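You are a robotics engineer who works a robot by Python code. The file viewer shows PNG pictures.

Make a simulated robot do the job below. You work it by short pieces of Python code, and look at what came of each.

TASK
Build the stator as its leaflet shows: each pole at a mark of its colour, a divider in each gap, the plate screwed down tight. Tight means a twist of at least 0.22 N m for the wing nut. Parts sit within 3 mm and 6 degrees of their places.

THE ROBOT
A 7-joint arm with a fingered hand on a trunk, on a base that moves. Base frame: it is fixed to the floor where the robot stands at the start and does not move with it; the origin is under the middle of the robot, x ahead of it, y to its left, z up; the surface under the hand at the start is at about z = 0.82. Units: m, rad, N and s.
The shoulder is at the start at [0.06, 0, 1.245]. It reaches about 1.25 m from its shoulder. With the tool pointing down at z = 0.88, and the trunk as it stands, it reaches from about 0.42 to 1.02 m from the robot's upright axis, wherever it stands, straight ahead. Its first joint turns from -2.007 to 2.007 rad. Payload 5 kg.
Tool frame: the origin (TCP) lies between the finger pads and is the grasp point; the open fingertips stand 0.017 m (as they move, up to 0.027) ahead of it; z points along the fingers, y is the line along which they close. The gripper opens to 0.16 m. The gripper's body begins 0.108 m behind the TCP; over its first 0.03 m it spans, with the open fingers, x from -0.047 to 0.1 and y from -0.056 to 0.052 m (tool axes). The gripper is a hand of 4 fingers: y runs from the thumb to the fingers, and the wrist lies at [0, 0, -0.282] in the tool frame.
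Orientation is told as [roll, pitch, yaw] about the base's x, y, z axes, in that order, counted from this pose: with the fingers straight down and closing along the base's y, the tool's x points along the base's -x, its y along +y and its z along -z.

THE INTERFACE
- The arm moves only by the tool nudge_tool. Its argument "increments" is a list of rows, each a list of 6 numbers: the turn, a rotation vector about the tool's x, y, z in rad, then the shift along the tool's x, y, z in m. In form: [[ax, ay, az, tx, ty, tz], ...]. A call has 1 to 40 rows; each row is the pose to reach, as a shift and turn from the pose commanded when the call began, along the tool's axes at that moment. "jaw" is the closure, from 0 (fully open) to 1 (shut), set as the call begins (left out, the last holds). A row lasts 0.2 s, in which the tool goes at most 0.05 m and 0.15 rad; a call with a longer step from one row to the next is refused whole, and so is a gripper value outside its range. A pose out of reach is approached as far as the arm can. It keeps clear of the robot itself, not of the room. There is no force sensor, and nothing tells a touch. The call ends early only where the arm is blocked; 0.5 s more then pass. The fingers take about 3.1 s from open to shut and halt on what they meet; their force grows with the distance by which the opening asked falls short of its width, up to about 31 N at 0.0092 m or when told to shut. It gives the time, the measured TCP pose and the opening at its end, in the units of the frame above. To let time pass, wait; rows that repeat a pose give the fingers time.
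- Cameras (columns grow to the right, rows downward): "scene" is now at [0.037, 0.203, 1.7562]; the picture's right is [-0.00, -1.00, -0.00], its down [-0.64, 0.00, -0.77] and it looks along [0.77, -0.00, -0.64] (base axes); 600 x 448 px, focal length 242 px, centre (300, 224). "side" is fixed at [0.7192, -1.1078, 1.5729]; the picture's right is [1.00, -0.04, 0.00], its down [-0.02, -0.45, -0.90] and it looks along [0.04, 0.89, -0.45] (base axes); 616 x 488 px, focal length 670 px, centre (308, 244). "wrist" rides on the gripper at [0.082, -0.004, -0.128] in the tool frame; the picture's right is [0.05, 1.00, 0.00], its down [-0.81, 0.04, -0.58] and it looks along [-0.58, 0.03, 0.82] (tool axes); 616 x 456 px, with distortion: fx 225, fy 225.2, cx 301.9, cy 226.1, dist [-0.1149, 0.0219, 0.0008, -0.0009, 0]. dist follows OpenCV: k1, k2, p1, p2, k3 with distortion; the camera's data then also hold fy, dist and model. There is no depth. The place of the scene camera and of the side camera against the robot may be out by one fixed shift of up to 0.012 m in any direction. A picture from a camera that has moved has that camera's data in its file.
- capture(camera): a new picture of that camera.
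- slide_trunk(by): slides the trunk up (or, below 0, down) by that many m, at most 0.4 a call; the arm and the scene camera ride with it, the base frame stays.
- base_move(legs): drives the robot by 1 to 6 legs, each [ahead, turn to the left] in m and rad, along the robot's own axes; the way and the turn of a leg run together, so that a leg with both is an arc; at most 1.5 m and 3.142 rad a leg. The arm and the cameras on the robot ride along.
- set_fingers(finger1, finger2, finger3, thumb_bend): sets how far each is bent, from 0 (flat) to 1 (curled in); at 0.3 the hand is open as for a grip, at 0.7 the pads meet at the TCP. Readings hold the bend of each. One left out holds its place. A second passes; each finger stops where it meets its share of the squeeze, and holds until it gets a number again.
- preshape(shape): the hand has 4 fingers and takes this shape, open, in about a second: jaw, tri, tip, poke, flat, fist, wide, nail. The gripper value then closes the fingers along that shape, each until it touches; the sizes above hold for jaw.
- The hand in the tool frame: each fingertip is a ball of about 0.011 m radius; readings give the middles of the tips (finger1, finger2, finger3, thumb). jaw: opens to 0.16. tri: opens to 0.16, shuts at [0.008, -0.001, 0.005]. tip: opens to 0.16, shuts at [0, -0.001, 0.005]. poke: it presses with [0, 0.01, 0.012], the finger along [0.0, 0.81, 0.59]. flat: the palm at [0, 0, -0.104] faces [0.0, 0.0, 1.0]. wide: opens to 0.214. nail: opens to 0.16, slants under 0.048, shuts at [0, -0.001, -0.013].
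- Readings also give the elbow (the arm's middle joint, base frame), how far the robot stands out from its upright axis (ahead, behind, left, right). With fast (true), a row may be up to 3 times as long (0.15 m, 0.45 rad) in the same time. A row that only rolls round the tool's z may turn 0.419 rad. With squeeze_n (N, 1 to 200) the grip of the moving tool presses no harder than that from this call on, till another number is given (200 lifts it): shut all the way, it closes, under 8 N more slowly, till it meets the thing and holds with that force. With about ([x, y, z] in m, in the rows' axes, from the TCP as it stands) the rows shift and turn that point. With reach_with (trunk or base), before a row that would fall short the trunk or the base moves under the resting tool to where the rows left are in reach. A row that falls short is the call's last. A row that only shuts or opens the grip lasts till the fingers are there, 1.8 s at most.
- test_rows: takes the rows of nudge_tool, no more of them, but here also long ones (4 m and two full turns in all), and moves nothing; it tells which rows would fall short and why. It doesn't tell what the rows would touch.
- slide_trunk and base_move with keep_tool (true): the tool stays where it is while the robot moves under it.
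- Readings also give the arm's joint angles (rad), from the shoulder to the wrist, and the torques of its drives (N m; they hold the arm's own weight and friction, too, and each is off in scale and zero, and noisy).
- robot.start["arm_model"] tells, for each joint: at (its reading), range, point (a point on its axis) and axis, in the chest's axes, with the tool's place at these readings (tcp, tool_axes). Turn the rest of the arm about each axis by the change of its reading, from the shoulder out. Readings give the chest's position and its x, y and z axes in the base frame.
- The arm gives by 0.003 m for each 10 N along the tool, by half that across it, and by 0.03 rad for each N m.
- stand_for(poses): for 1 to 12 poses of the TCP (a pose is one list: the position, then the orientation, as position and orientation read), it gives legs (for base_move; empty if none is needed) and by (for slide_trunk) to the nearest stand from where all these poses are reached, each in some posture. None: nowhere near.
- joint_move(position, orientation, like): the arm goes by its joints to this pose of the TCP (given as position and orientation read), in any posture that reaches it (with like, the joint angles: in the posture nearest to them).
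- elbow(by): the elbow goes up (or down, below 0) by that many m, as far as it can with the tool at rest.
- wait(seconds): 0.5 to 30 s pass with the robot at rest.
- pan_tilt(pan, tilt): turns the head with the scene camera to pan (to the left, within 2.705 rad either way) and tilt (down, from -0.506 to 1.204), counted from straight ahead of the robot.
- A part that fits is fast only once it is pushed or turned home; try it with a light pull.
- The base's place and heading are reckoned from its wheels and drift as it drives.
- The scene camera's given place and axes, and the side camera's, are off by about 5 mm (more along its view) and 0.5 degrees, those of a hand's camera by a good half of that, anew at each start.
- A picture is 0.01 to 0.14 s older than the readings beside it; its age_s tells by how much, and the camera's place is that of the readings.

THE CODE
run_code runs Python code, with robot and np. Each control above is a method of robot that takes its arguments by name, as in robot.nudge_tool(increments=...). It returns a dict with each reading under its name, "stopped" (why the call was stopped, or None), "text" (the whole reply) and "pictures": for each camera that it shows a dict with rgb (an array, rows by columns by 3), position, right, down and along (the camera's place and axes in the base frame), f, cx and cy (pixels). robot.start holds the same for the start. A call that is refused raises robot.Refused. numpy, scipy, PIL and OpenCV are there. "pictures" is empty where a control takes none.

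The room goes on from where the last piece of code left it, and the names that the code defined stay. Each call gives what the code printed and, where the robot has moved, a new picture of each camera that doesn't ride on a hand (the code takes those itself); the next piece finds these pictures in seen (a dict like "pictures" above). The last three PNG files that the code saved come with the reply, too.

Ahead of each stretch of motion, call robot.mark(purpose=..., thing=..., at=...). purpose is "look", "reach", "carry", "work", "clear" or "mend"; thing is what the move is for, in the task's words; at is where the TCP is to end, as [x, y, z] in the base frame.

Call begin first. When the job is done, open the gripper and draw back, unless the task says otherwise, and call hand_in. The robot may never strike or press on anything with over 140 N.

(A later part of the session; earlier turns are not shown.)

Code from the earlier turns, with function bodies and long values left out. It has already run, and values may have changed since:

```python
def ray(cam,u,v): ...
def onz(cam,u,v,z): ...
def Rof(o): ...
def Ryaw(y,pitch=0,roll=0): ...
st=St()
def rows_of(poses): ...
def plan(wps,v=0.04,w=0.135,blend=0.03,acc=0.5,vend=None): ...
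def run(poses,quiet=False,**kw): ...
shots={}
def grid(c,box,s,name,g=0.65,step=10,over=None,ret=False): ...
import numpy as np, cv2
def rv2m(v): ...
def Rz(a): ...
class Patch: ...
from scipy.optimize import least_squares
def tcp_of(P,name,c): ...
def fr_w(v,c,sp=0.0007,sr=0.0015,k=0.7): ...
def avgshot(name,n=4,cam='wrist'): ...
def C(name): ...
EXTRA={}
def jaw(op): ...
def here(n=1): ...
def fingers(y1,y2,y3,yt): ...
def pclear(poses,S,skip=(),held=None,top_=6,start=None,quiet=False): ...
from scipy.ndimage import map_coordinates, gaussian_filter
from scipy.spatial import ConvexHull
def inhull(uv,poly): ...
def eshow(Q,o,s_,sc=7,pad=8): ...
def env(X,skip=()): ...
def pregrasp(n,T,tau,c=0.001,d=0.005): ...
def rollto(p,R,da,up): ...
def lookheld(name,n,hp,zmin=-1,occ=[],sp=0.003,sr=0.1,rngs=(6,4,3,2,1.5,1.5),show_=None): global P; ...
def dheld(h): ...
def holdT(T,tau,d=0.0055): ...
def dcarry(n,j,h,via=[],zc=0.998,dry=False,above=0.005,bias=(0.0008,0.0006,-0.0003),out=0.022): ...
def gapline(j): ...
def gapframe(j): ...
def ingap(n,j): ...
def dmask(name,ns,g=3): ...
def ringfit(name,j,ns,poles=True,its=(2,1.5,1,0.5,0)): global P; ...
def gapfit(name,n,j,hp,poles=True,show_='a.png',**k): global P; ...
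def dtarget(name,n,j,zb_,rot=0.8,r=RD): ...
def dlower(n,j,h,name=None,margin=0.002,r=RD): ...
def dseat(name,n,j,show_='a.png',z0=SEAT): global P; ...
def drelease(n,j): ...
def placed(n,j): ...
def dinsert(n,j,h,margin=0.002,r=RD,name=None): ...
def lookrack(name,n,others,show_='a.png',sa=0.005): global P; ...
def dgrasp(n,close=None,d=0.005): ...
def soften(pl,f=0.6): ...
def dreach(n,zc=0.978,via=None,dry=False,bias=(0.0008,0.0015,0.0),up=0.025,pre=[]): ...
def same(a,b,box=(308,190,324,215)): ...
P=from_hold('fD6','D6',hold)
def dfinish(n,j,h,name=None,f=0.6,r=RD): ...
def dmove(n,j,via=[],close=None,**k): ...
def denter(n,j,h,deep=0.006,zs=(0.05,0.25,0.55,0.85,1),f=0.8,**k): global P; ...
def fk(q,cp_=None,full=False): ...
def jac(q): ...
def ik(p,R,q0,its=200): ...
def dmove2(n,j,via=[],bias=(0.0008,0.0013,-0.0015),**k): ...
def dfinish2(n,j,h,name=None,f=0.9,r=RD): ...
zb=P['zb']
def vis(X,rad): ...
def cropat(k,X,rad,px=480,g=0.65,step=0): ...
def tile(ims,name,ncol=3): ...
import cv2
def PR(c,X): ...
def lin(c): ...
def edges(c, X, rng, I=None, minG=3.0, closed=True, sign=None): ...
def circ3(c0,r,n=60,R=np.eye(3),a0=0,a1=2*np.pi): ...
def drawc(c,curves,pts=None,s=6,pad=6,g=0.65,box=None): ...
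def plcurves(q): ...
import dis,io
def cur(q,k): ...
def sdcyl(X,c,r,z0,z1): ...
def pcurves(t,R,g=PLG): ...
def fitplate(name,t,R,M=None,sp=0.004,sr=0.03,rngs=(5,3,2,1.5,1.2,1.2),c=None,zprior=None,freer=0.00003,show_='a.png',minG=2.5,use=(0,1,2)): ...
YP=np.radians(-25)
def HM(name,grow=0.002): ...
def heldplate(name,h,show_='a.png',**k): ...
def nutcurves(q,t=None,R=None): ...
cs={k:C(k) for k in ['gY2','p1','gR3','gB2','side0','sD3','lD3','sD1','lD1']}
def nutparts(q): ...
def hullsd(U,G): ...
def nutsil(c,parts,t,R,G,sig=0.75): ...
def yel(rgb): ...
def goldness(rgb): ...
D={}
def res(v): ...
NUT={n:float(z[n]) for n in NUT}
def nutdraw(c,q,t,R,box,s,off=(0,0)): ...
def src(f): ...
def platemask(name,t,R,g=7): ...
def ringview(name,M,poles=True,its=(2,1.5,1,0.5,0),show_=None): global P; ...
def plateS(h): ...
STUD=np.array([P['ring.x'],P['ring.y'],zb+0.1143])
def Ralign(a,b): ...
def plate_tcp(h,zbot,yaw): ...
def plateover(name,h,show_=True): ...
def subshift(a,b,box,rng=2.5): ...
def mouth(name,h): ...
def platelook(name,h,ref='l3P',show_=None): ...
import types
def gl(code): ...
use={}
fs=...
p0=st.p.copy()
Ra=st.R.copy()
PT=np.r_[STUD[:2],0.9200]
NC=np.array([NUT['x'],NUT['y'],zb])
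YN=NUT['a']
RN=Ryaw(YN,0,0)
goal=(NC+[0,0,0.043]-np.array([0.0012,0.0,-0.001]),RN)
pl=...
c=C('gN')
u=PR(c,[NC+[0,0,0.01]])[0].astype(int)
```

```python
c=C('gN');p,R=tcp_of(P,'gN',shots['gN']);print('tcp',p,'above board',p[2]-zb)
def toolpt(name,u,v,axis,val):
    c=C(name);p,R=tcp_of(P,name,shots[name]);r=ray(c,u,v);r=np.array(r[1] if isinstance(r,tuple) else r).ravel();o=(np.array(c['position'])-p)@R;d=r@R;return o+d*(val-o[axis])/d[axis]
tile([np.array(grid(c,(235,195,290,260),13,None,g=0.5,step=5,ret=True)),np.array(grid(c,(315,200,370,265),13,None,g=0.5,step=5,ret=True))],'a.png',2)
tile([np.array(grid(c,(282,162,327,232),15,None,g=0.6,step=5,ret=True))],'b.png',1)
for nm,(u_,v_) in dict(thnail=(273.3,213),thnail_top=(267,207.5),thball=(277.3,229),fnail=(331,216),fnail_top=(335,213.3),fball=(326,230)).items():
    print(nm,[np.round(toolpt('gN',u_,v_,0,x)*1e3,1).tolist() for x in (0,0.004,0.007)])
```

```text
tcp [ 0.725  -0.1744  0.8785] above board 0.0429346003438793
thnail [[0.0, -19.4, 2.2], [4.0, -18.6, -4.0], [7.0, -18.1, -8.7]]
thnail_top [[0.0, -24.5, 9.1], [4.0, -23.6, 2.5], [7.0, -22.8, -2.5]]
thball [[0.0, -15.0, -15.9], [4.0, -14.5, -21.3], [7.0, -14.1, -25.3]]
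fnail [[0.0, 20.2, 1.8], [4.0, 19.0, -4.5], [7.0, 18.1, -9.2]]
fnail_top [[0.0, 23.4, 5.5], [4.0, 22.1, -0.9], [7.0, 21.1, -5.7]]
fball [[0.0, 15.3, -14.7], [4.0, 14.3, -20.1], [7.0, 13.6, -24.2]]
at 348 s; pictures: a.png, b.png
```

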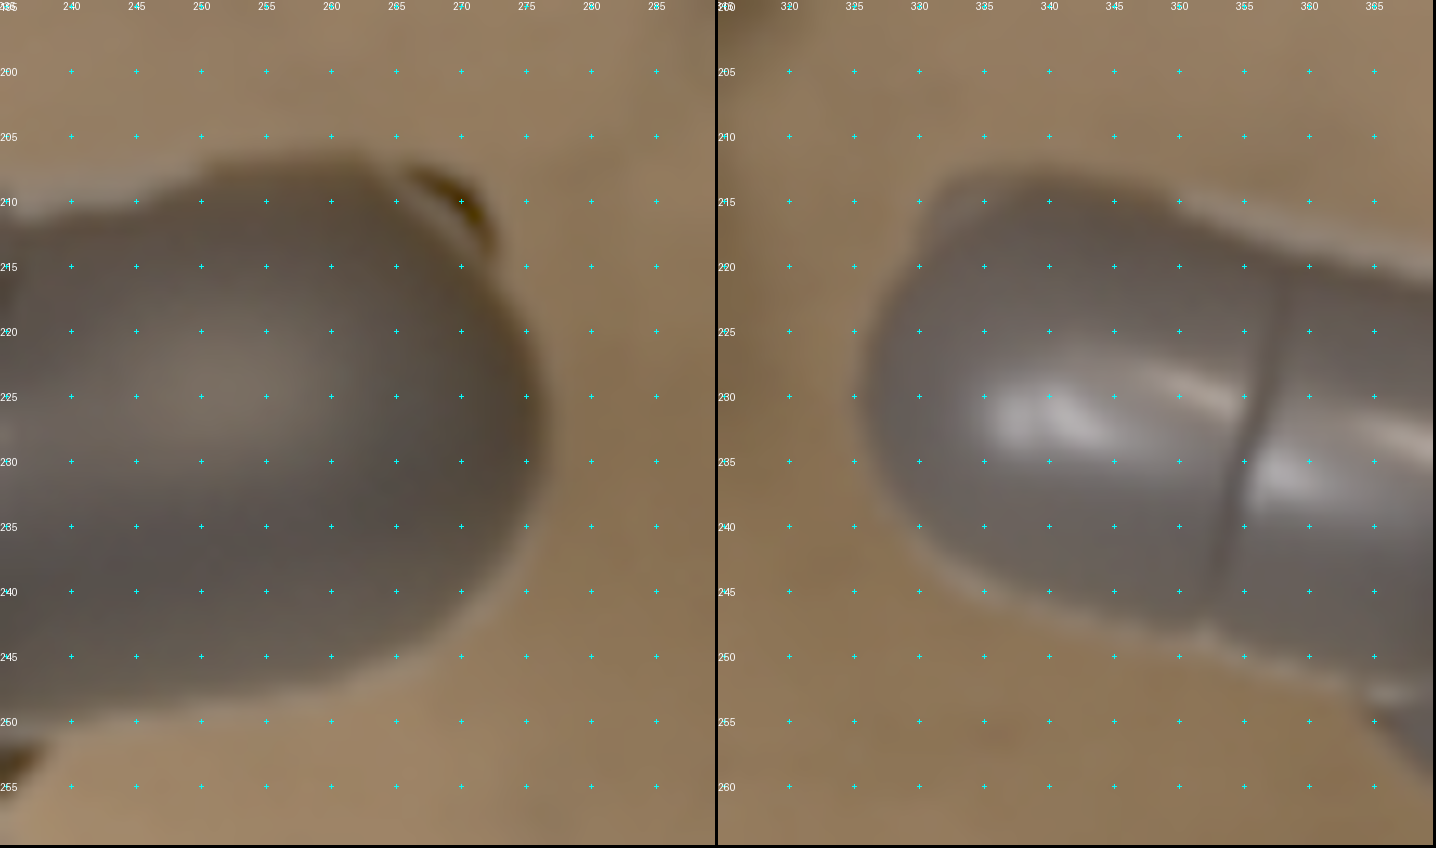

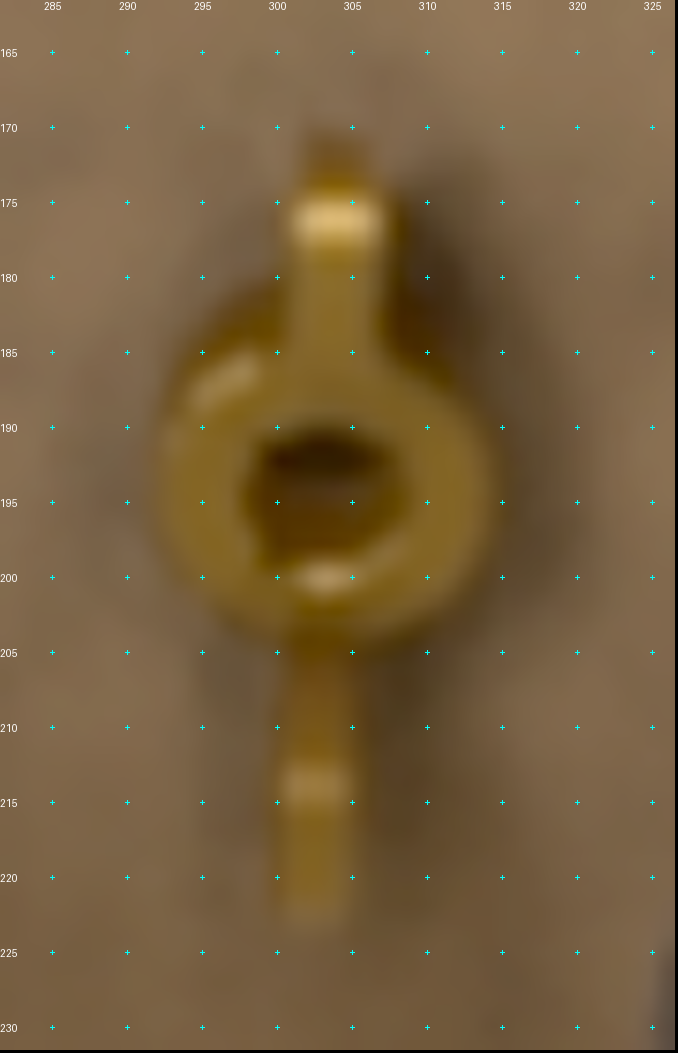

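```python
def goldmap(c,box):
    I=c['rgb'][box[1]:box[3],box[0]:box[2]].astype(float);g=goldness(I);L=I.mean(-1);bg=np.median(g);fg=np.percentile(g,94)
    G=np.stack(np.meshgrid(np.arange(box[0],box[2]),np.arange(box[1],box[3])),-1).astype(float);return G,g,L
cN=C('gN');hc=np.array(onz(cN,303.1,195.2,zb+0.0095)).ravel();w1_=np.array(onz(cN,303.8,176,zb+0.0195)).ravel();w2_=np.array(onz(cN,302.6,214,zb+0.0195)).ravel();w3_=np.array(onz(cN,302.2,223.5,zb+0.0185)).ravel();w0_=np.array(onz(cN,303.9,170.5,zb+0.008)).ravel()
print(hc,np.degrees(np.arctan2(*(w2_-w1_)[1::-1])),np.degrees(np.arctan2(*(w3_-w0_)[1::-1])),[round(np.linalg.norm((w-hc)[:2])*1e3,1) for w in (w0_,w1_,w2_,w3_)])
NUT.update(x=hc[0],y=hc[1],rb=0.0092,rt=0.0092,h=0.0095,w0=0.012,w1=0.0203,w2=0.019,z0=0.003,z2=0.008,z3=0.018,z1=0.020,th=0.0042,a=float(np.arctan2(*(w3_-w0_)[1::-1])))
NC=np.array([NUT['x'],NUT['y'],zb])
ims=[nutdraw(cN,NUT,NC,Rz(NUT['a']),(275,160,331,232),10)]
for k in ['gY2','gB2','side0']:
    c_=cs[k];b=D[k][3];ims.append(nutdraw(c_,NUT,NC,Rz(NUT['a']),b,int(560/(b[2]-b[0]))))
tile(ims,'a.png',2)
YG=NUT['a']+np.pi/2
pl=[(st.p+(NC+[0,0,0.023]-st.p)*s_,Ryaw(YN+(YG-YN)*s_,0,0)) for s_ in np.linspace(0,1,12)[1:]]
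print(robot.test_rows(increments=rows_of(pl))['text'])
```

```text
[ 0.727  -0.1739  0.845 ] -19.31473037690245 -19.627036277487687 [np.float64(20.3), np.float64(20.7), np.float64(11.5), np.float64(21.4)]
every row is in reach
fingertips at the last pose, as now bent (base frame): [[0.605, -0.161, 0.869], [0.705, -0.165, 0.87], [0.624, -0.104, 0.869], [0.754, -0.183, 0.872]]
at 348 s; pictures: scene, side, a.png
```

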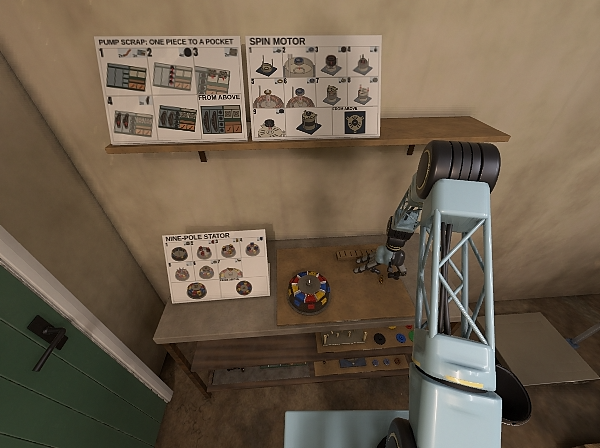

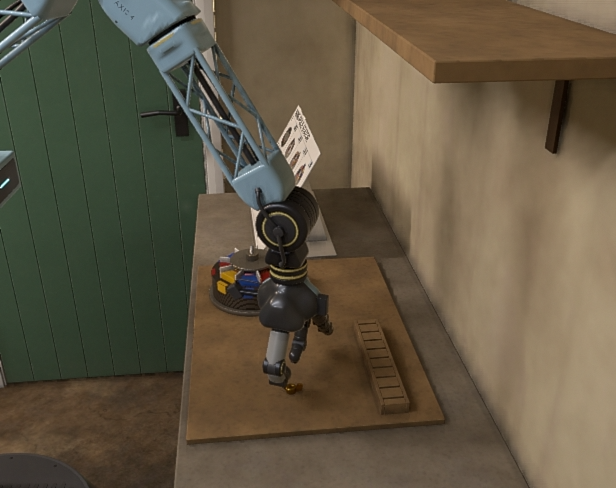

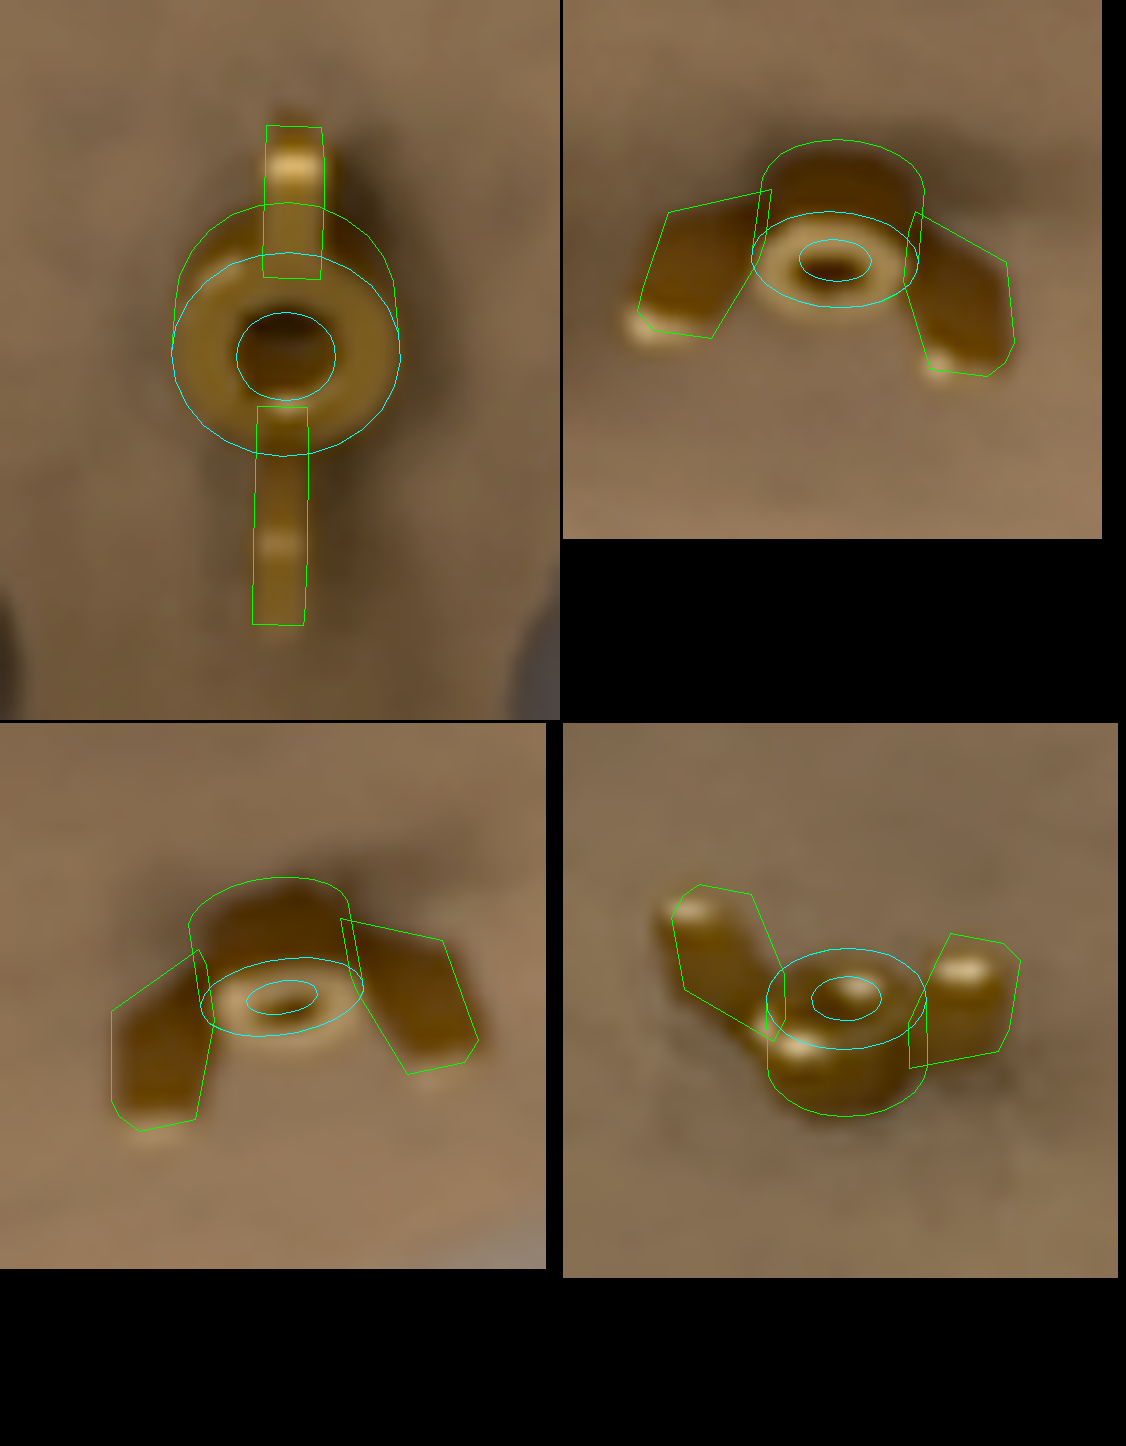

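```python
RG=Ryaw(YG,0,0);gp=NC+RG[:,1]*0.0012+[0,0,0.026]
cb=np.array(st.p)-tcp_of(P,'gN',shots['gN'])[0];print(cb)
gc=gp+cb*0.6
ss=np.array([0.04,0.12,0.21,0.305,0.4,0.495,0.59,0.685,0.78,0.87,0.95,1.0])
run([(st.p+(gc-st.p)*s_,Ryaw(YN+(YG-YN)*s_,0,0)) for s_ in ss],jaw=jaw(0.047));st.yaw=YG
avgshot('g2N',10);P.update({a:b[0] for a,b in fr_w('g2N',shots['g2N']).items()})
c=C('g2N');p,R=tcp_of(P,'g2N',shots['g2N']);print('tcp',p,'nut in tool',np.round((NC-p)@R*1e3,1))
tile([np.array(grid(c,(230,150,380,270),8,None,step=10,ret=True))],'a.png',1)
tile([nutdraw(c,NUT,NC,Rz(NUT['a']),(262,175,342,235),14)],'b.png',1)
```

```text
[-0.001  -0.0014  0.0011]
t 351.0 pos [0.7268, -0.1743, 0.8626] ori [0.001, 0.001, 1.228] err mm [1.5 0.  0.4] rot [-0.0006  0.0013 -0.0002] open 0.0475 stopped None
  q [0.499, 0.937, 0.335, 1.71, -0.503, 0.581, -2.665] tau [-1.09, -44.83, 2.52, -6.95, 0.49, -0.23, 0.32]
  tips [[0.03, 0.1256, -0.0147], [-0.0009, 0.0338, -0.0125], [-0.0297, 0.1252, -0.015], [0.0008, -0.0363, -0.0137]] bend [0.01, 0.62, 0.01, 0.45]
tcp [ 0.7262 -0.1738  0.8617] nut in tool [-0.2 -0.7 26.2]
at 351 s; pictures: scene, side, a.png, b.png
```

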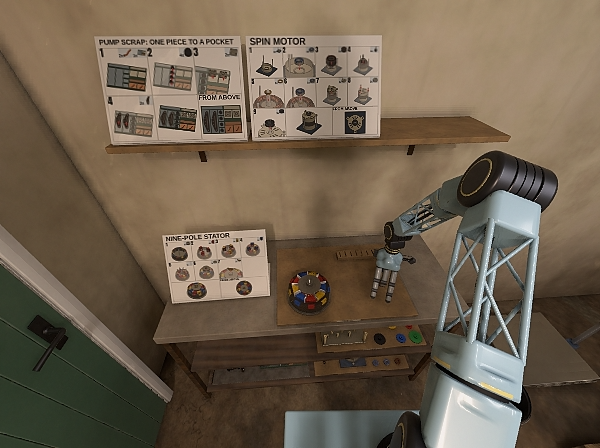

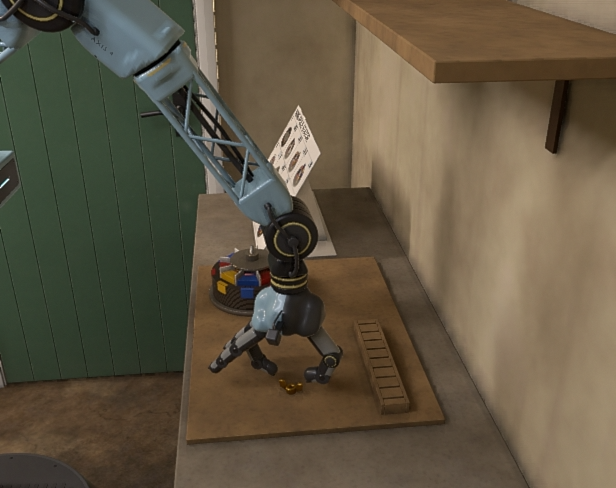

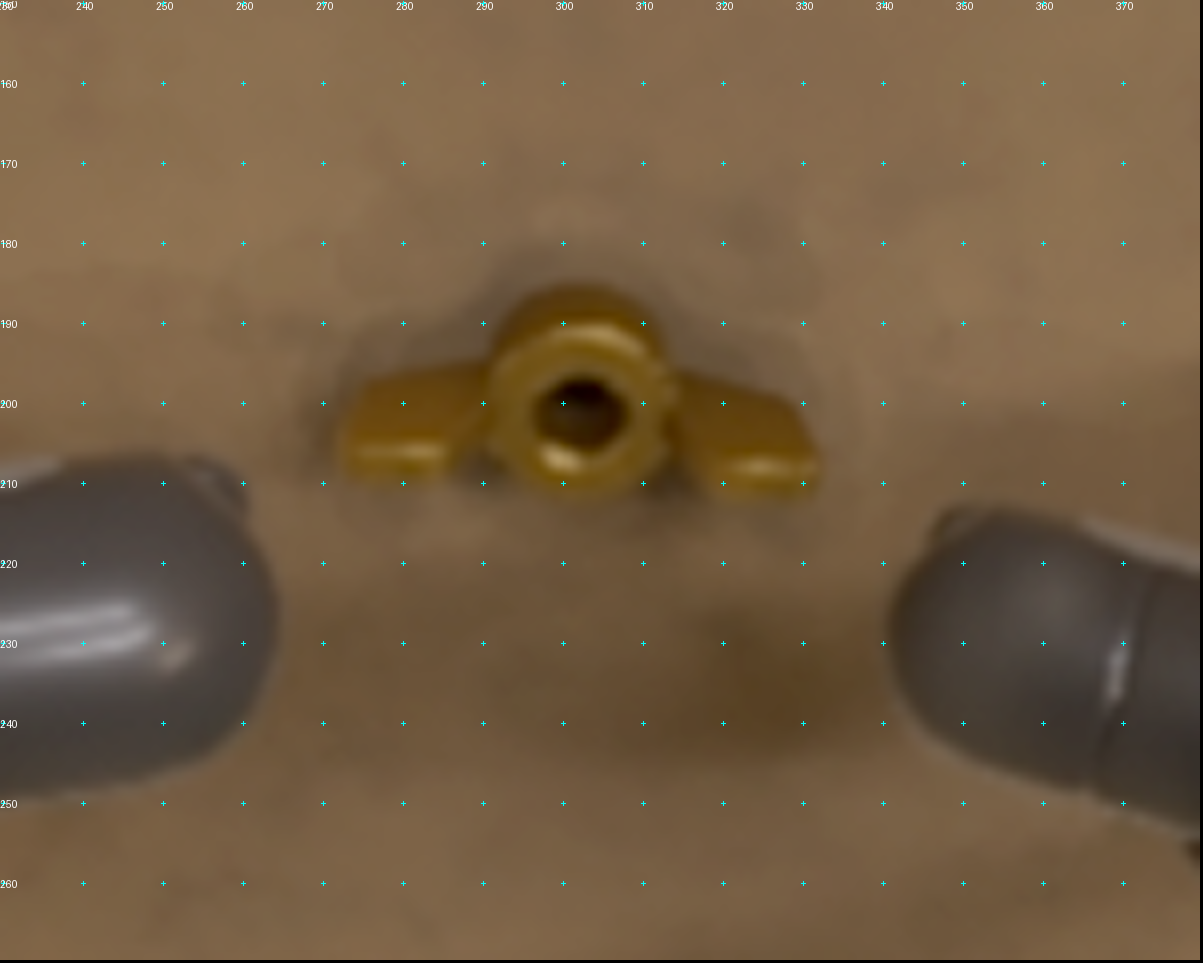

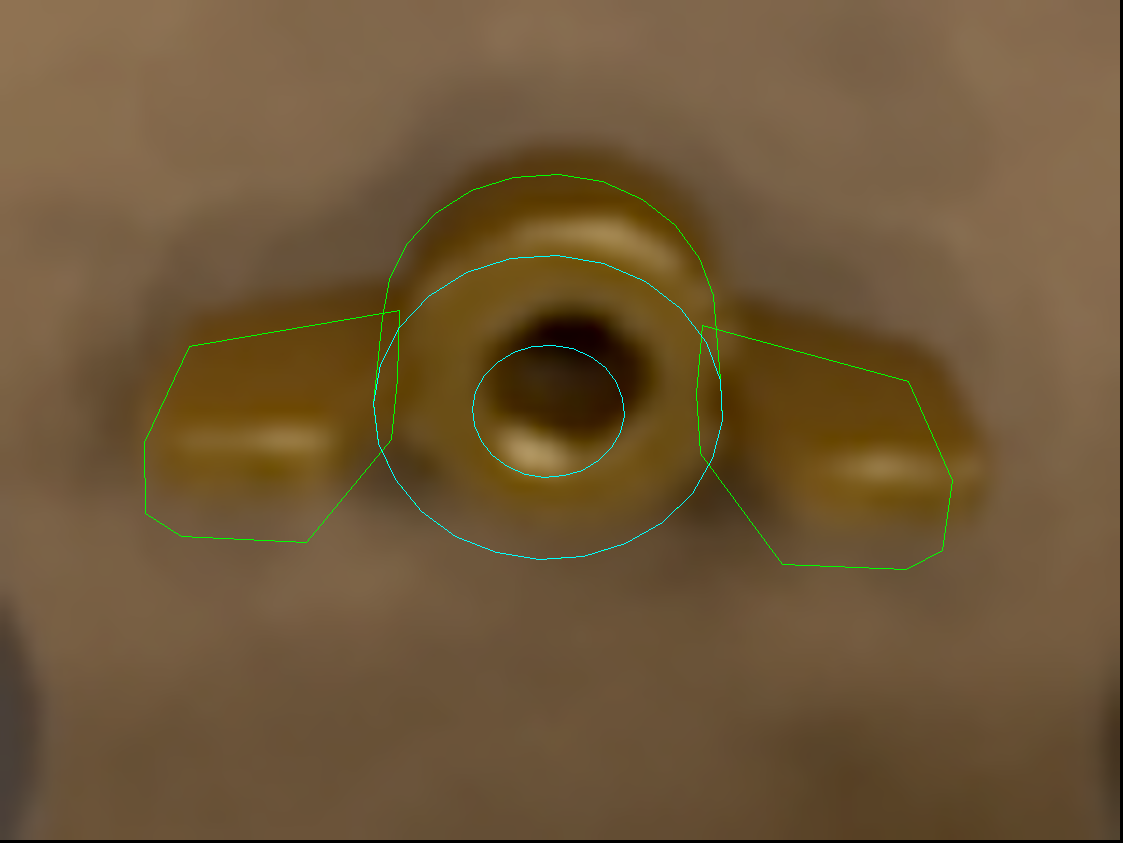

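```python
def nutobs(c,t,R,q,pad=6,M=None):
    U=np.vstack([PR(c,X@R.T+t) for X in nutparts(q)]);box=(int(U[:,0].min())-pad,int(U[:,1].min())-pad,int(U[:,0].max())+pad+1,int(U[:,1].max())+pad+1)
    I=c['rgb'][box[1]:box[3],box[0]:box[2]].astype(float);G=np.stack(np.meshgrid(np.arange(box[0],box[2]),np.arange(box[1],box[3])),-1).astype(float)
    Y=(I[...,0]+I[...,1])/2;B=I[...,2];m=nutsil(c,nutparts(q),t,R,G);ok=np.ones(m.shape,bool) if M is None else ~M[box[1]:box[3],box[0]:box[2]]
    kb=np.median((B/Y)[(m<0.01)&ok]);kf=np.median((B/Y)[(m>0.98)&ok]);a=np.clip((kb-B/Y)/(kb-kf),-0.15,1.0)
    return G,a,ok,box
def nutres(c,ob,q,t,R,sig=0.9):
    G,o,ok,box=ob;m=nutsil(c,nutparts(q),t,R,G,sig);e=m-o;return (np.where((e>0)&(m>0.85),0.1,1)*e)[ok]/0.2
NC2=np.array(onz(C('g2N'),302.3,201.2,zb+0.0095)).ravel();NC2[2]=zb
sh=['rb','rt','h','w0','w1','w2','z0','z2','z3','z1','th'];V=[('gN',NC),('g2N',NC2)];Cs={k:C(k) for k,_ in V}
OB={k:nutobs(Cs[k],t_,Rz(NUT['a']),NUT) for k,t_ in V}
def r_(v):
    q=dict(NUT);q.update({n:NUT[n]+v[i] for i,n in enumerate(sh)});o=[v[:11]/0.001]
    for i,(k,t_) in enumerate(V):
        w=v[11+4*i:15+4*i];o+=[nutres(Cs[k],OB[k],q,t_+w[:3],Rz(NUT['a']+w[3])),w/[0.003,0.003,0.0006,0.05]]
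    return np.concatenate(o)
s_=least_squares(r_,np.zeros(19),x_scale=[1e-3]*11+[1e-3,1e-3,1e-3,0.02]*2,loss='soft_l1',max_nfev=30);v=s_.x
NQ=dict(NUT);NQ.update({n:NUT[n]+v[i] for i,n in enumerate(sh)});print({n:round(NQ[n]*1e3,1) for n in sh})
ims=[]
for i,(k,t_) in enumerate(V):
    w=v[11+4*i:15+4*i];p,R=tcp_of(P,k,shots[k]);print(k,np.round((t_+w[:3])*1e3,1),round(np.degrees(NUT['a']+w[3]),2),'in tool',np.round((t_+w[:3]-p)@R*1e3,2))
    ims.append(nutdraw(Cs[k],NQ,t_+w[:3],Rz(NUT['a']+w[3]),OB[k][3],11));tN,aN=t_+w[:3],NUT['a']+w[3]
tile(ims,'a.png',2)
for nm,(u_,v_) in dict(thball=(264.5,227.5),fball=(340.7,229.5)).items(): print(nm,np.round(toolpt('g2N',u_,v_,2,-0.013)*1e3,1))
```

```text
{'rb': np.float64(9.2), 'rt': np.float64(9.3), 'h': np.float64(10.8), 'w0': np.float64(11.5), 'w1': np.float64(21.6), 'w2': np.float64(18.9), 'z0': np.float64(4.1), 'z2': np.float64(9.6), 'z3': np.float64(16.7), 'z1': np.float64(17.0), 'th': np.float64(6.8)}
gN [ 724.9 -172.1  839.5] -19.81 in tool [ 0.88  2.08 38.91]
g2N [ 726.2 -173.8  832.7] -20.02 in tool [-0.06  0.1  28.98]
thball [ -1.4 -23.4 -13. ]
fball [ -0.3  24.9 -13. ]
at 351 s; pictures: a.png
```

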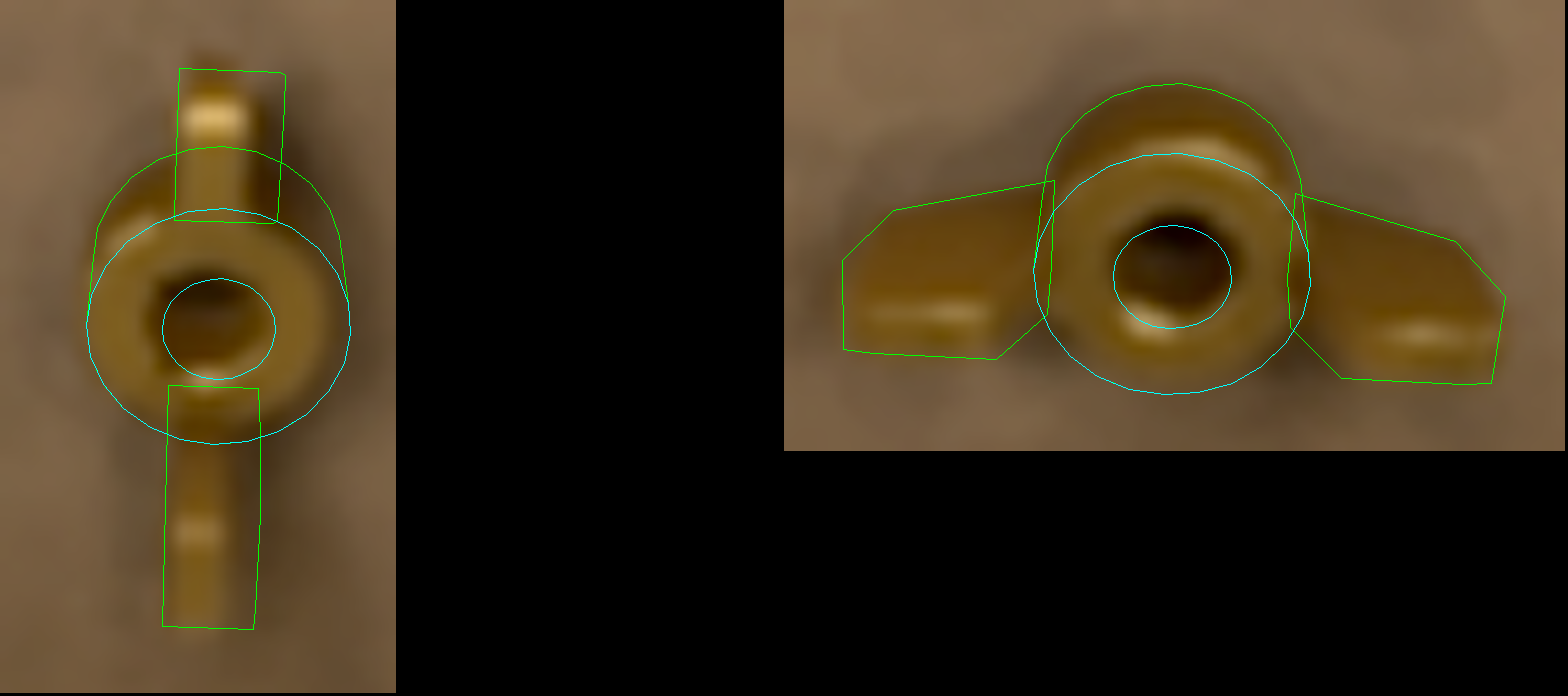

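```python
NQ=dict(NUT);NQ.update(w1=0.0212,w2=0.0196,z2=0.009)
p,R=tcp_of(P,'g2N',shots['g2N']);print('nut in tool',np.round((NC2-p)@R*1e3,2))
want=NC2+R[:,1]*(-0.0003)+R[:,0]*0.0003+[0,0,0.0008];d=want-p;print(np.round(d*1e3,1))
p0=st.p.copy();run([(p0+np.r_[d[:2]*a*0.9,d[2]*b],st.R) for a,b in ((0.8,0.2),(1,0.55),(1,0.85),(1,1))])
avgshot('iN',10);P.update({a:b[0] for a,b in fr_w('iN',shots['iN']).items()});c=C('iN');p,R=tcp_of(P,'iN',shots['iN']);print('tcp',p,p[2]-zb,'nut in tool',np.round((NC2-p)@R*1e3,2))
tile([np.array(grid(c,(245,190,360,260),11,None,step=5,ret=True))],'a.png',1)
tile([nutdraw(c,NQ,NC2,Rz(NUT['a']),(255,190,350,255),13)],'b.png',1)
```

```text
nut in tool [ 2.12  0.36 26.18]
[ -0.9  -2.3 -25.4]
t 352.2 pos [0.7272, -0.1784, 0.835] ori [0.001, -0.001, 1.227] err mm [ 2.7 -2.1 -1.8] rot [ 0.0013  0.0006 -0.0012] open 0.0475 stopped None
  q [0.483, 0.976, 0.307, 1.693, -0.497, 0.55, -2.67] tau [-1.78, -45.58, 2.7, -7.57, 0.31, -0.19, 0.31]
  tips [[0.03, 0.1256, -0.0147], [-0.0009, 0.0338, -0.0125], [-0.0297, 0.1252, -0.015], [0.0008, -0.0363, -0.0137]] bend [0.01, 0.62, 0.01, 0.45]
tcp [ 0.7264 -0.1771  0.8356] 3.7743726957750745e-05 nut in tool [-0.9   1.62  0.04]
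at 352 s; pictures: scene, side, a.png, b.png
```

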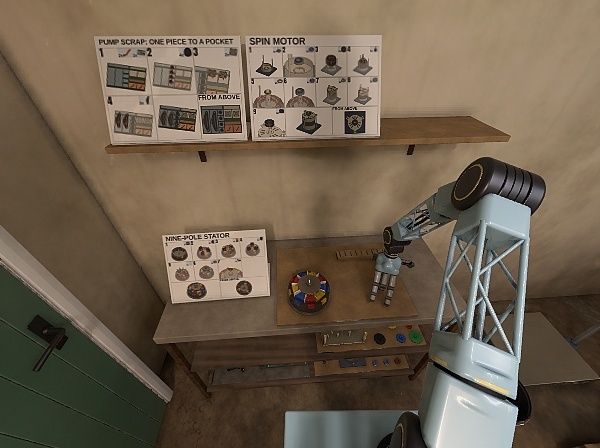

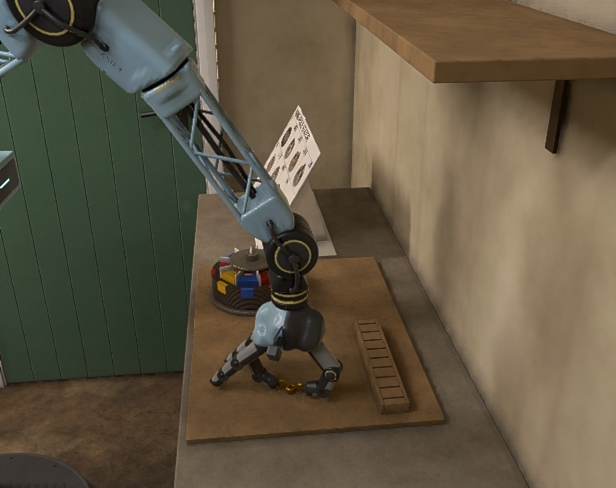

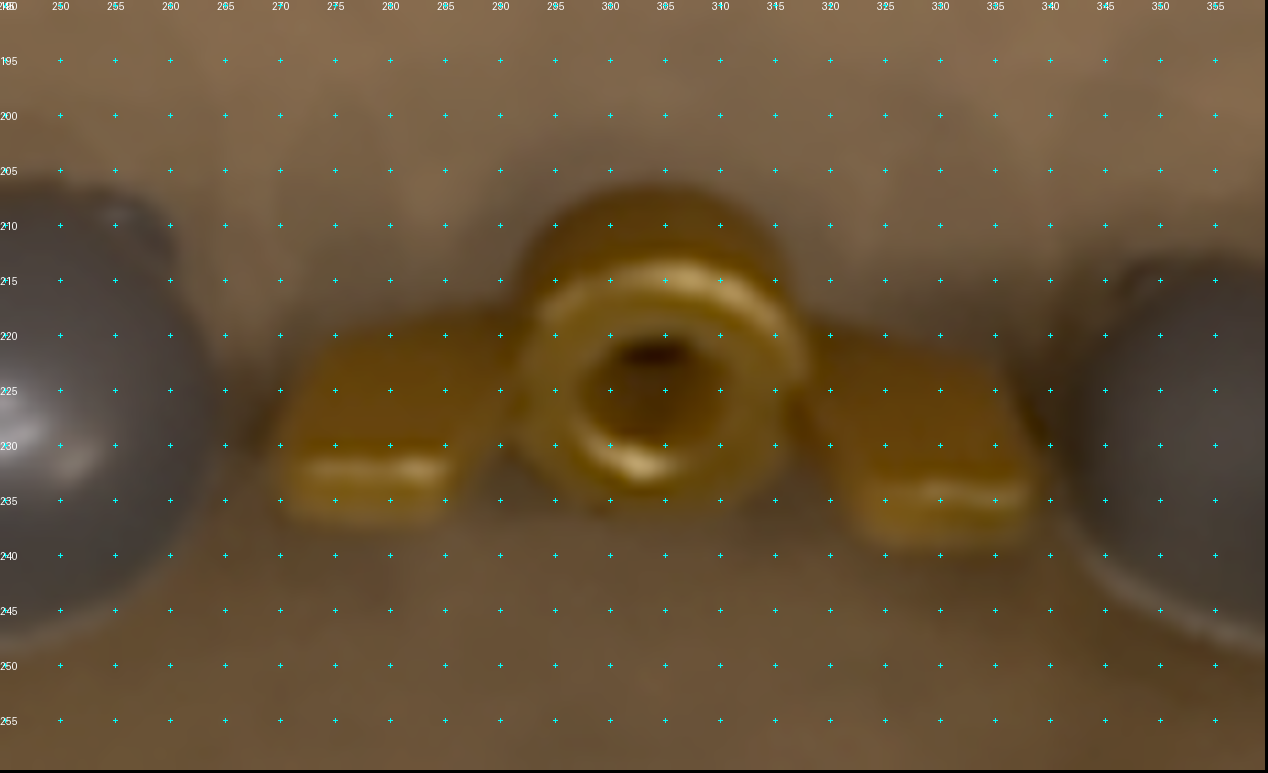

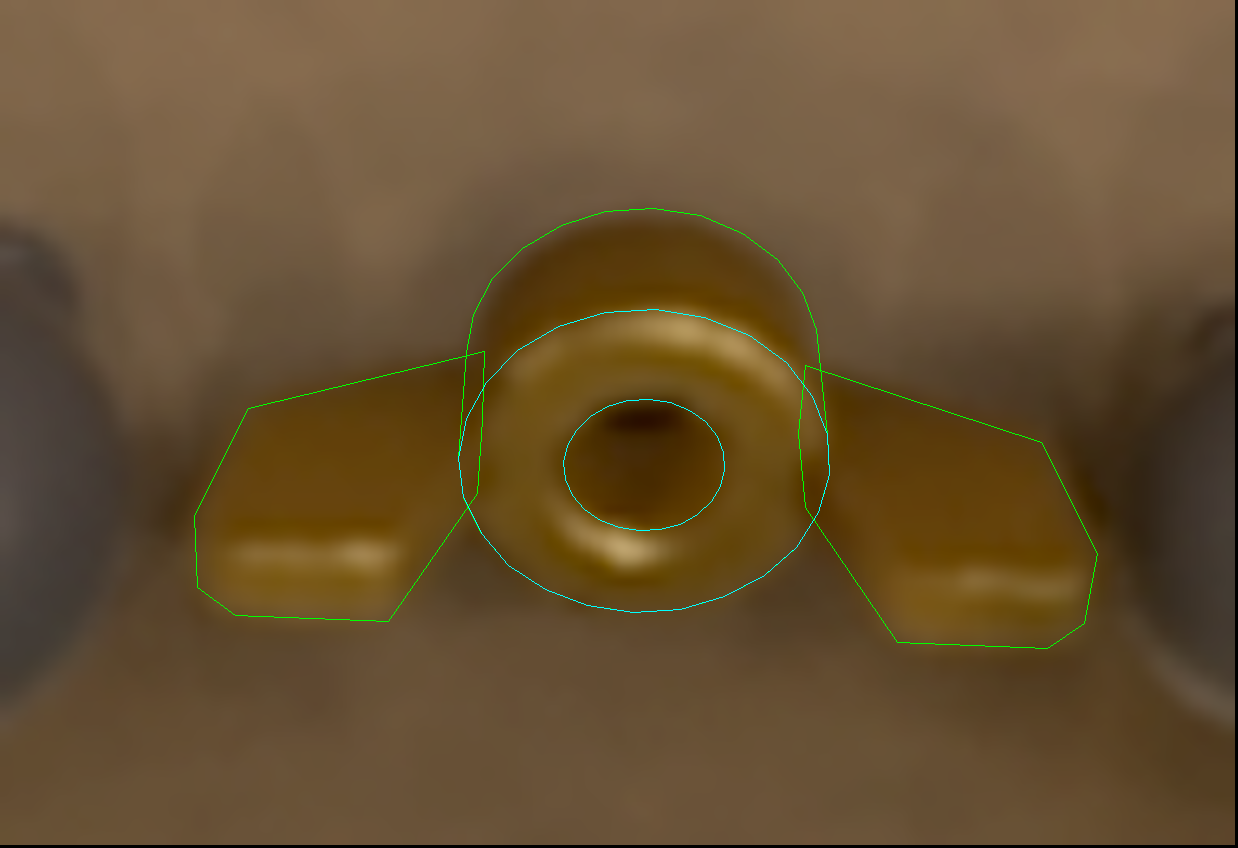

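```python
run(here(6),jaw=jaw(0.036),squeeze_n=10)
avgshot('cN',6);print(subshift('iN','cN',(280,205,330,240)))
tile([np.array(grid(shots[k_],(245,190,360,260),8,None,step=0,ret=True)) for k_ in ('iN','cN')],'a.png',1)
```

```text
t 354.5 pos [0.7259, -0.1768, 0.8389] ori [0.02, -0.003, 1.226] err mm [ 1.4 -0.5  2.1] rot [ 0.0096  0.0178 -0.0022] open 0.0379 stopped None
  q [0.489, 0.979, 0.318, 1.681, -0.487, 0.581, -2.683] tau [-1.6, -43.54, 3.28, -7.34, 0.04, -1.58, 0.31]
  tips [[0.0299, 0.1067, -0.0009], [0.0002, 0.0302, -0.0122], [-0.0298, 0.1071, -0.0008], [0.0004, -0.0321, -0.0141]] bend [0.17, 0.65, 0.17, 0.5]
(array([-0.88, -0.22]), 0.34)
at 354 s; pictures: scene, side, a.png
```

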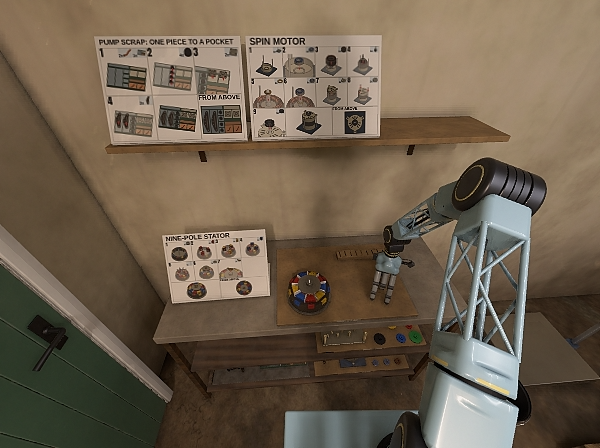

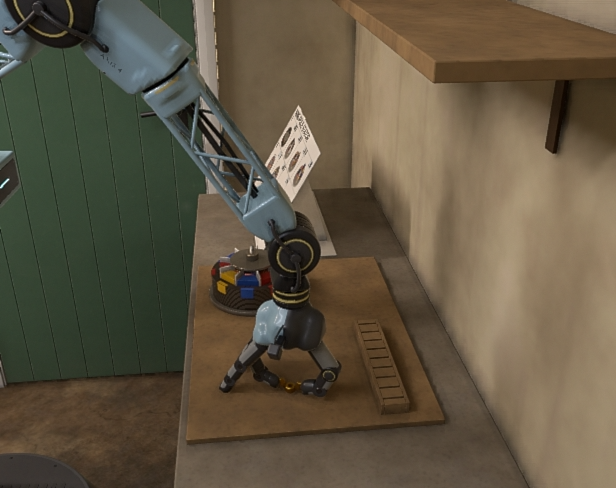

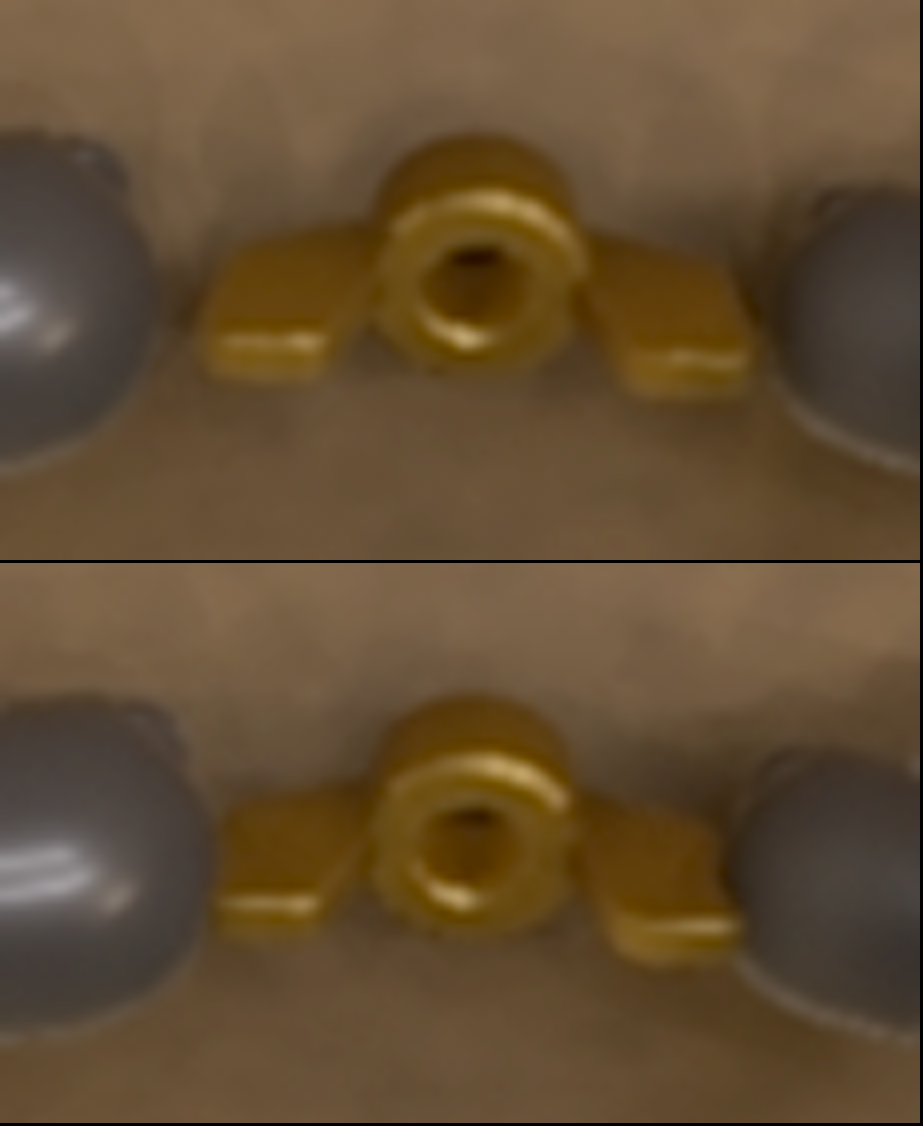

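```python
pI,RI=tcp_of(P,'iN',shots['iN']);hN0=((NC2-pI)@RI,RI.T@Rz(NUT['a']))
cT=dict(C('iN'));cT.update(position=(np.array(cT['position'])-pI)@RI,right=np.array(cT['right'])@RI,down=np.array(cT['down'])@RI,along=np.array(cT['along'])@RI)   # hand camera in tool axes
from scipy.ndimage import binary_erosion
def nutdepth(h):
    # per-pixel nut surface point (nut frame) for the reference picture, by z-buffering sampled surface points
    q=NQ;X=[];a=np.linspace(0,2*np.pi,240)
    for z_ in np.linspace(0,q['h'],30): X+=[np.c_[q['rb']*np.cos(a),q['rb']*np.sin(a),0*a+z_],np.c_[0.0042*np.cos(a),0.0042*np.sin(a),0*a+z_]]
    for r__ in np.linspace(0.0042,q['rb'],20): X.append(np.c_[r__*np.cos(a),r__*np.sin(a),0*a+q['h']])
    for W in nutparts(q)[1:]:
        hh_=ConvexHull(W);lo,hi=W.min(0),W.max(0);G=np.stack(np.meshgrid(*[np.arange(lo[i],hi[i]+1e-5,0.0003) for i in range(3)]),-1).reshape(-1,3);X.append(G[(G@hh_.equations[:,:3].T+hh_.equations[:,3]).max(1)<1e-5])
    X=np.vstack(X);Xt=X@h[1].T+h[0];U=np.round(PR(cT,Xt)).astype(int);dz=np.linalg.norm(Xt-cT['position'],axis=1);o=np.argsort(-dz);Z=np.full((456,616,3),np.nan);Z[U[o,1],U[o,0]]=X[o];return Z
ZN=nutdepth(hN0);mN=~np.isnan(ZN[...,0]);XN=ZN[mN];print(mN.sum())
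def feat(rgb):
    I=gaussian_filter(rgb.astype(float),(0.6,0.6,0));return I
def nutfit(name,h,show_='a.png',sp=0.003,sr=0.12,M=None,c=None,band=1.6):
    # outline + hole fit of the nut in tool axes, by colour edges normal to the model's contours
    c=dict(cT) if c is None else dict(c);c['rgb']=shots[name]['rgb'];I=gaussian_filter(c['rgb'].astype(float),(0.5,0.5,0));Y=(I[...,0]+I[...,1])/2;K=I[...,2]/(Y+1)
    return K
K1=nutfit('iN',hN0);K2=nutfit('cN',hN0)
tile([cv2.resize((np.clip(K[190:260,245:360],0,1)*255).astype(np.uint8),None,fx=8,fy=8,interpolation=cv2.INTER_CUBIC)[...,None].repeat(3,-1) for K in (K1,K2)],'a.png',1)
for nm,b in dict(base=(294,202,316,212),hole=(296,217,313,234),hubedge=(294,210,316,219),lw=(275,227,288,240),rw=(321,229,333,242)).items(): print(nm,subshift('iN','cN',b))
```

```text
1460
base (array([-0.46, -0.4 ]), 0.07)
hole (array([-0.81, -0.22]), 0.21)
hubedge (array([-0.44,  0.07]), 0.14)
lw (array([-0.69, -0.27]), 0.25)
rw (array([-1.34,  0.73]), 0.32)
at 354 s; pictures: a.png
```

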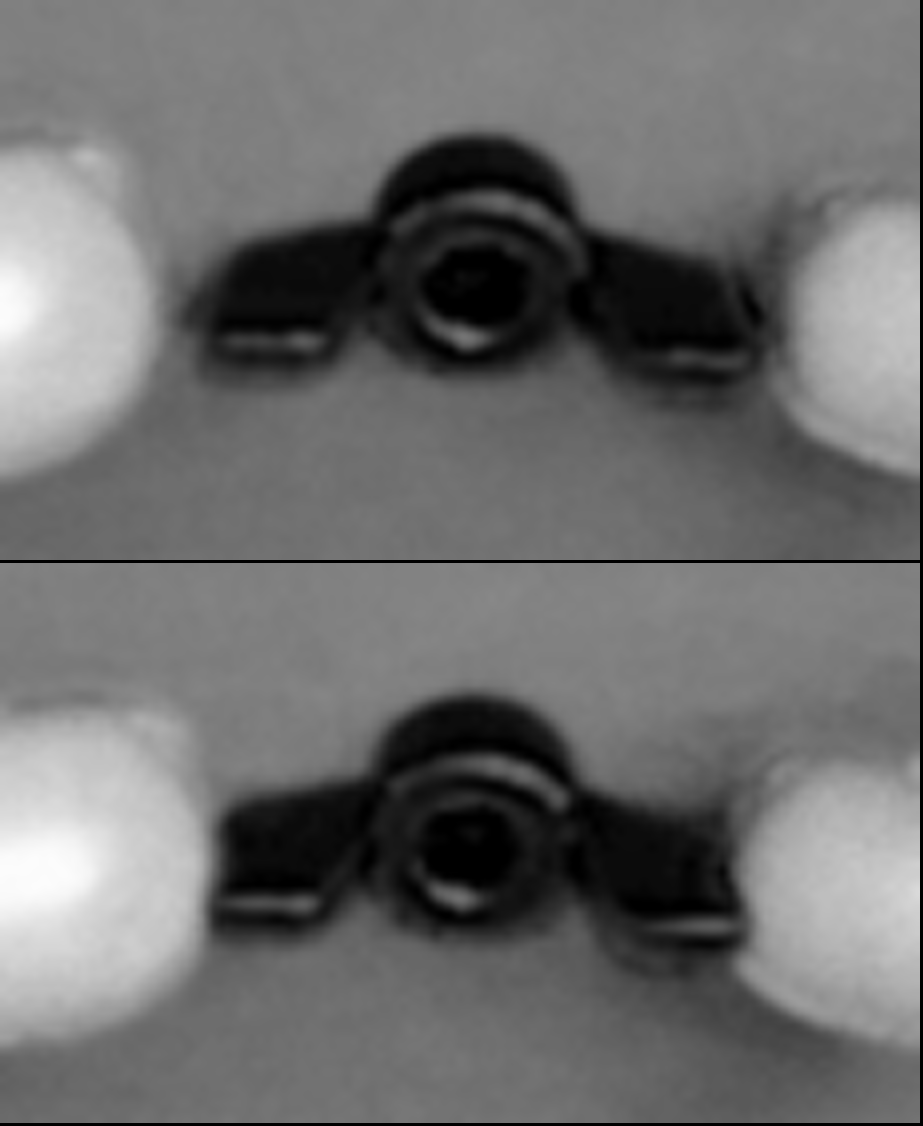

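```python
FB=dict(base=((294,202,316,212),(0.0092,0,0)),hole=((296,217,313,234),(0,0,0.008)),hubedge=((294,210,316,219),(0.0085,0,0.0095)),lw=((275,227,288,240),(0.001,-0.014,0.0195)),rw=((321,229,333,242),(0.001,0.014,0.0195)))
def nuthold(name,show_='a.png'):
    obs=[];t0,Rn=hN0
    for nm,(b,X) in FB.items():
        s,r=subshift('iN',name,b);obs.append((np.array(X),s,r))
    def f(v):
        Rv=rv2m(v[3:]);c0=np.array([0,0,-0.013]);o=[]
        for X,s,r in obs:
            X0=t0+np.array([X[0],X[1],-X[2]]);X1=c0+Rv@(X0-c0)+v[:3];o+=list((PR(cT,X1)[0]-PR(cT,X0)[0]-s)/(0.12+0.5*r))
        return np.r_[o,v/np.array([0.0006,0.002,0.001,0.05,0.08,0.03])]
    v=least_squares(f,np.zeros(6),x_scale=[1e-3]*3+[0.02]*3).x;Rv=rv2m(v[3:]);c0=np.array([0,0,-0.013]);h=(c0+Rv@(t0-c0)+v[:3],Rv@Rn)
    print(name,[(s.tolist(),r) for X,s,r in obs],'\n  base in tool',np.round(h[0]*1e3,2),'turn',np.round(v[3:]*1e3,0))
    c=dict(cT);c['rgb']=shots[name]['rgb']
    if show_: tile([nutdraw(c,NQ,h[0],h[1],(255,180,350,255),12)],show_,1)
    return h
robot.mark(purpose='carry',thing='wing nut',at=[float(STUD[0]),float(STUD[1]),0.948])
p0=st.p.copy();run([(p0+[0,0,z_],st.R) for z_ in (0.005,0.013,0.021)])
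avgshot('lN',8);hN=nuthold('lN')
```

```text
t 355.6 pos [0.7257, -0.1769, 0.8552] ori [-0.003, 0.001, 1.225] err mm [ 1.2 -0.6 -2.6] rot [-0.002  -0.0025 -0.0032] open 0.0381 stopped None
  q [0.494, 0.942, 0.321, 1.705, -0.49, 0.572, -2.676] tau [-1.91, -44.43, 3.36, -6.68, 0.52, -0.23, 0.29]
  tips [[0.0304, 0.097, 0.0041], [0.0002, 0.0302, -0.0122], [-0.0301, 0.1031, 0.0005], [0.0004, -0.0321, -0.0141]] bend [0.25, 0.65, 0.18, 0.5]
lN [([-1.1, -0.04], 0.2), ([-0.65, 0.07], 0.3), ([-0.37, 0.28], 0.17), ([-0.16, 0.02], 0.23), ([-1.46, 0.72], 0.36)] 
  base in tool [-1.23  0.79  0.79] turn [27. 25. 35.]
at 356 s; pictures: scene, side, a.png
```

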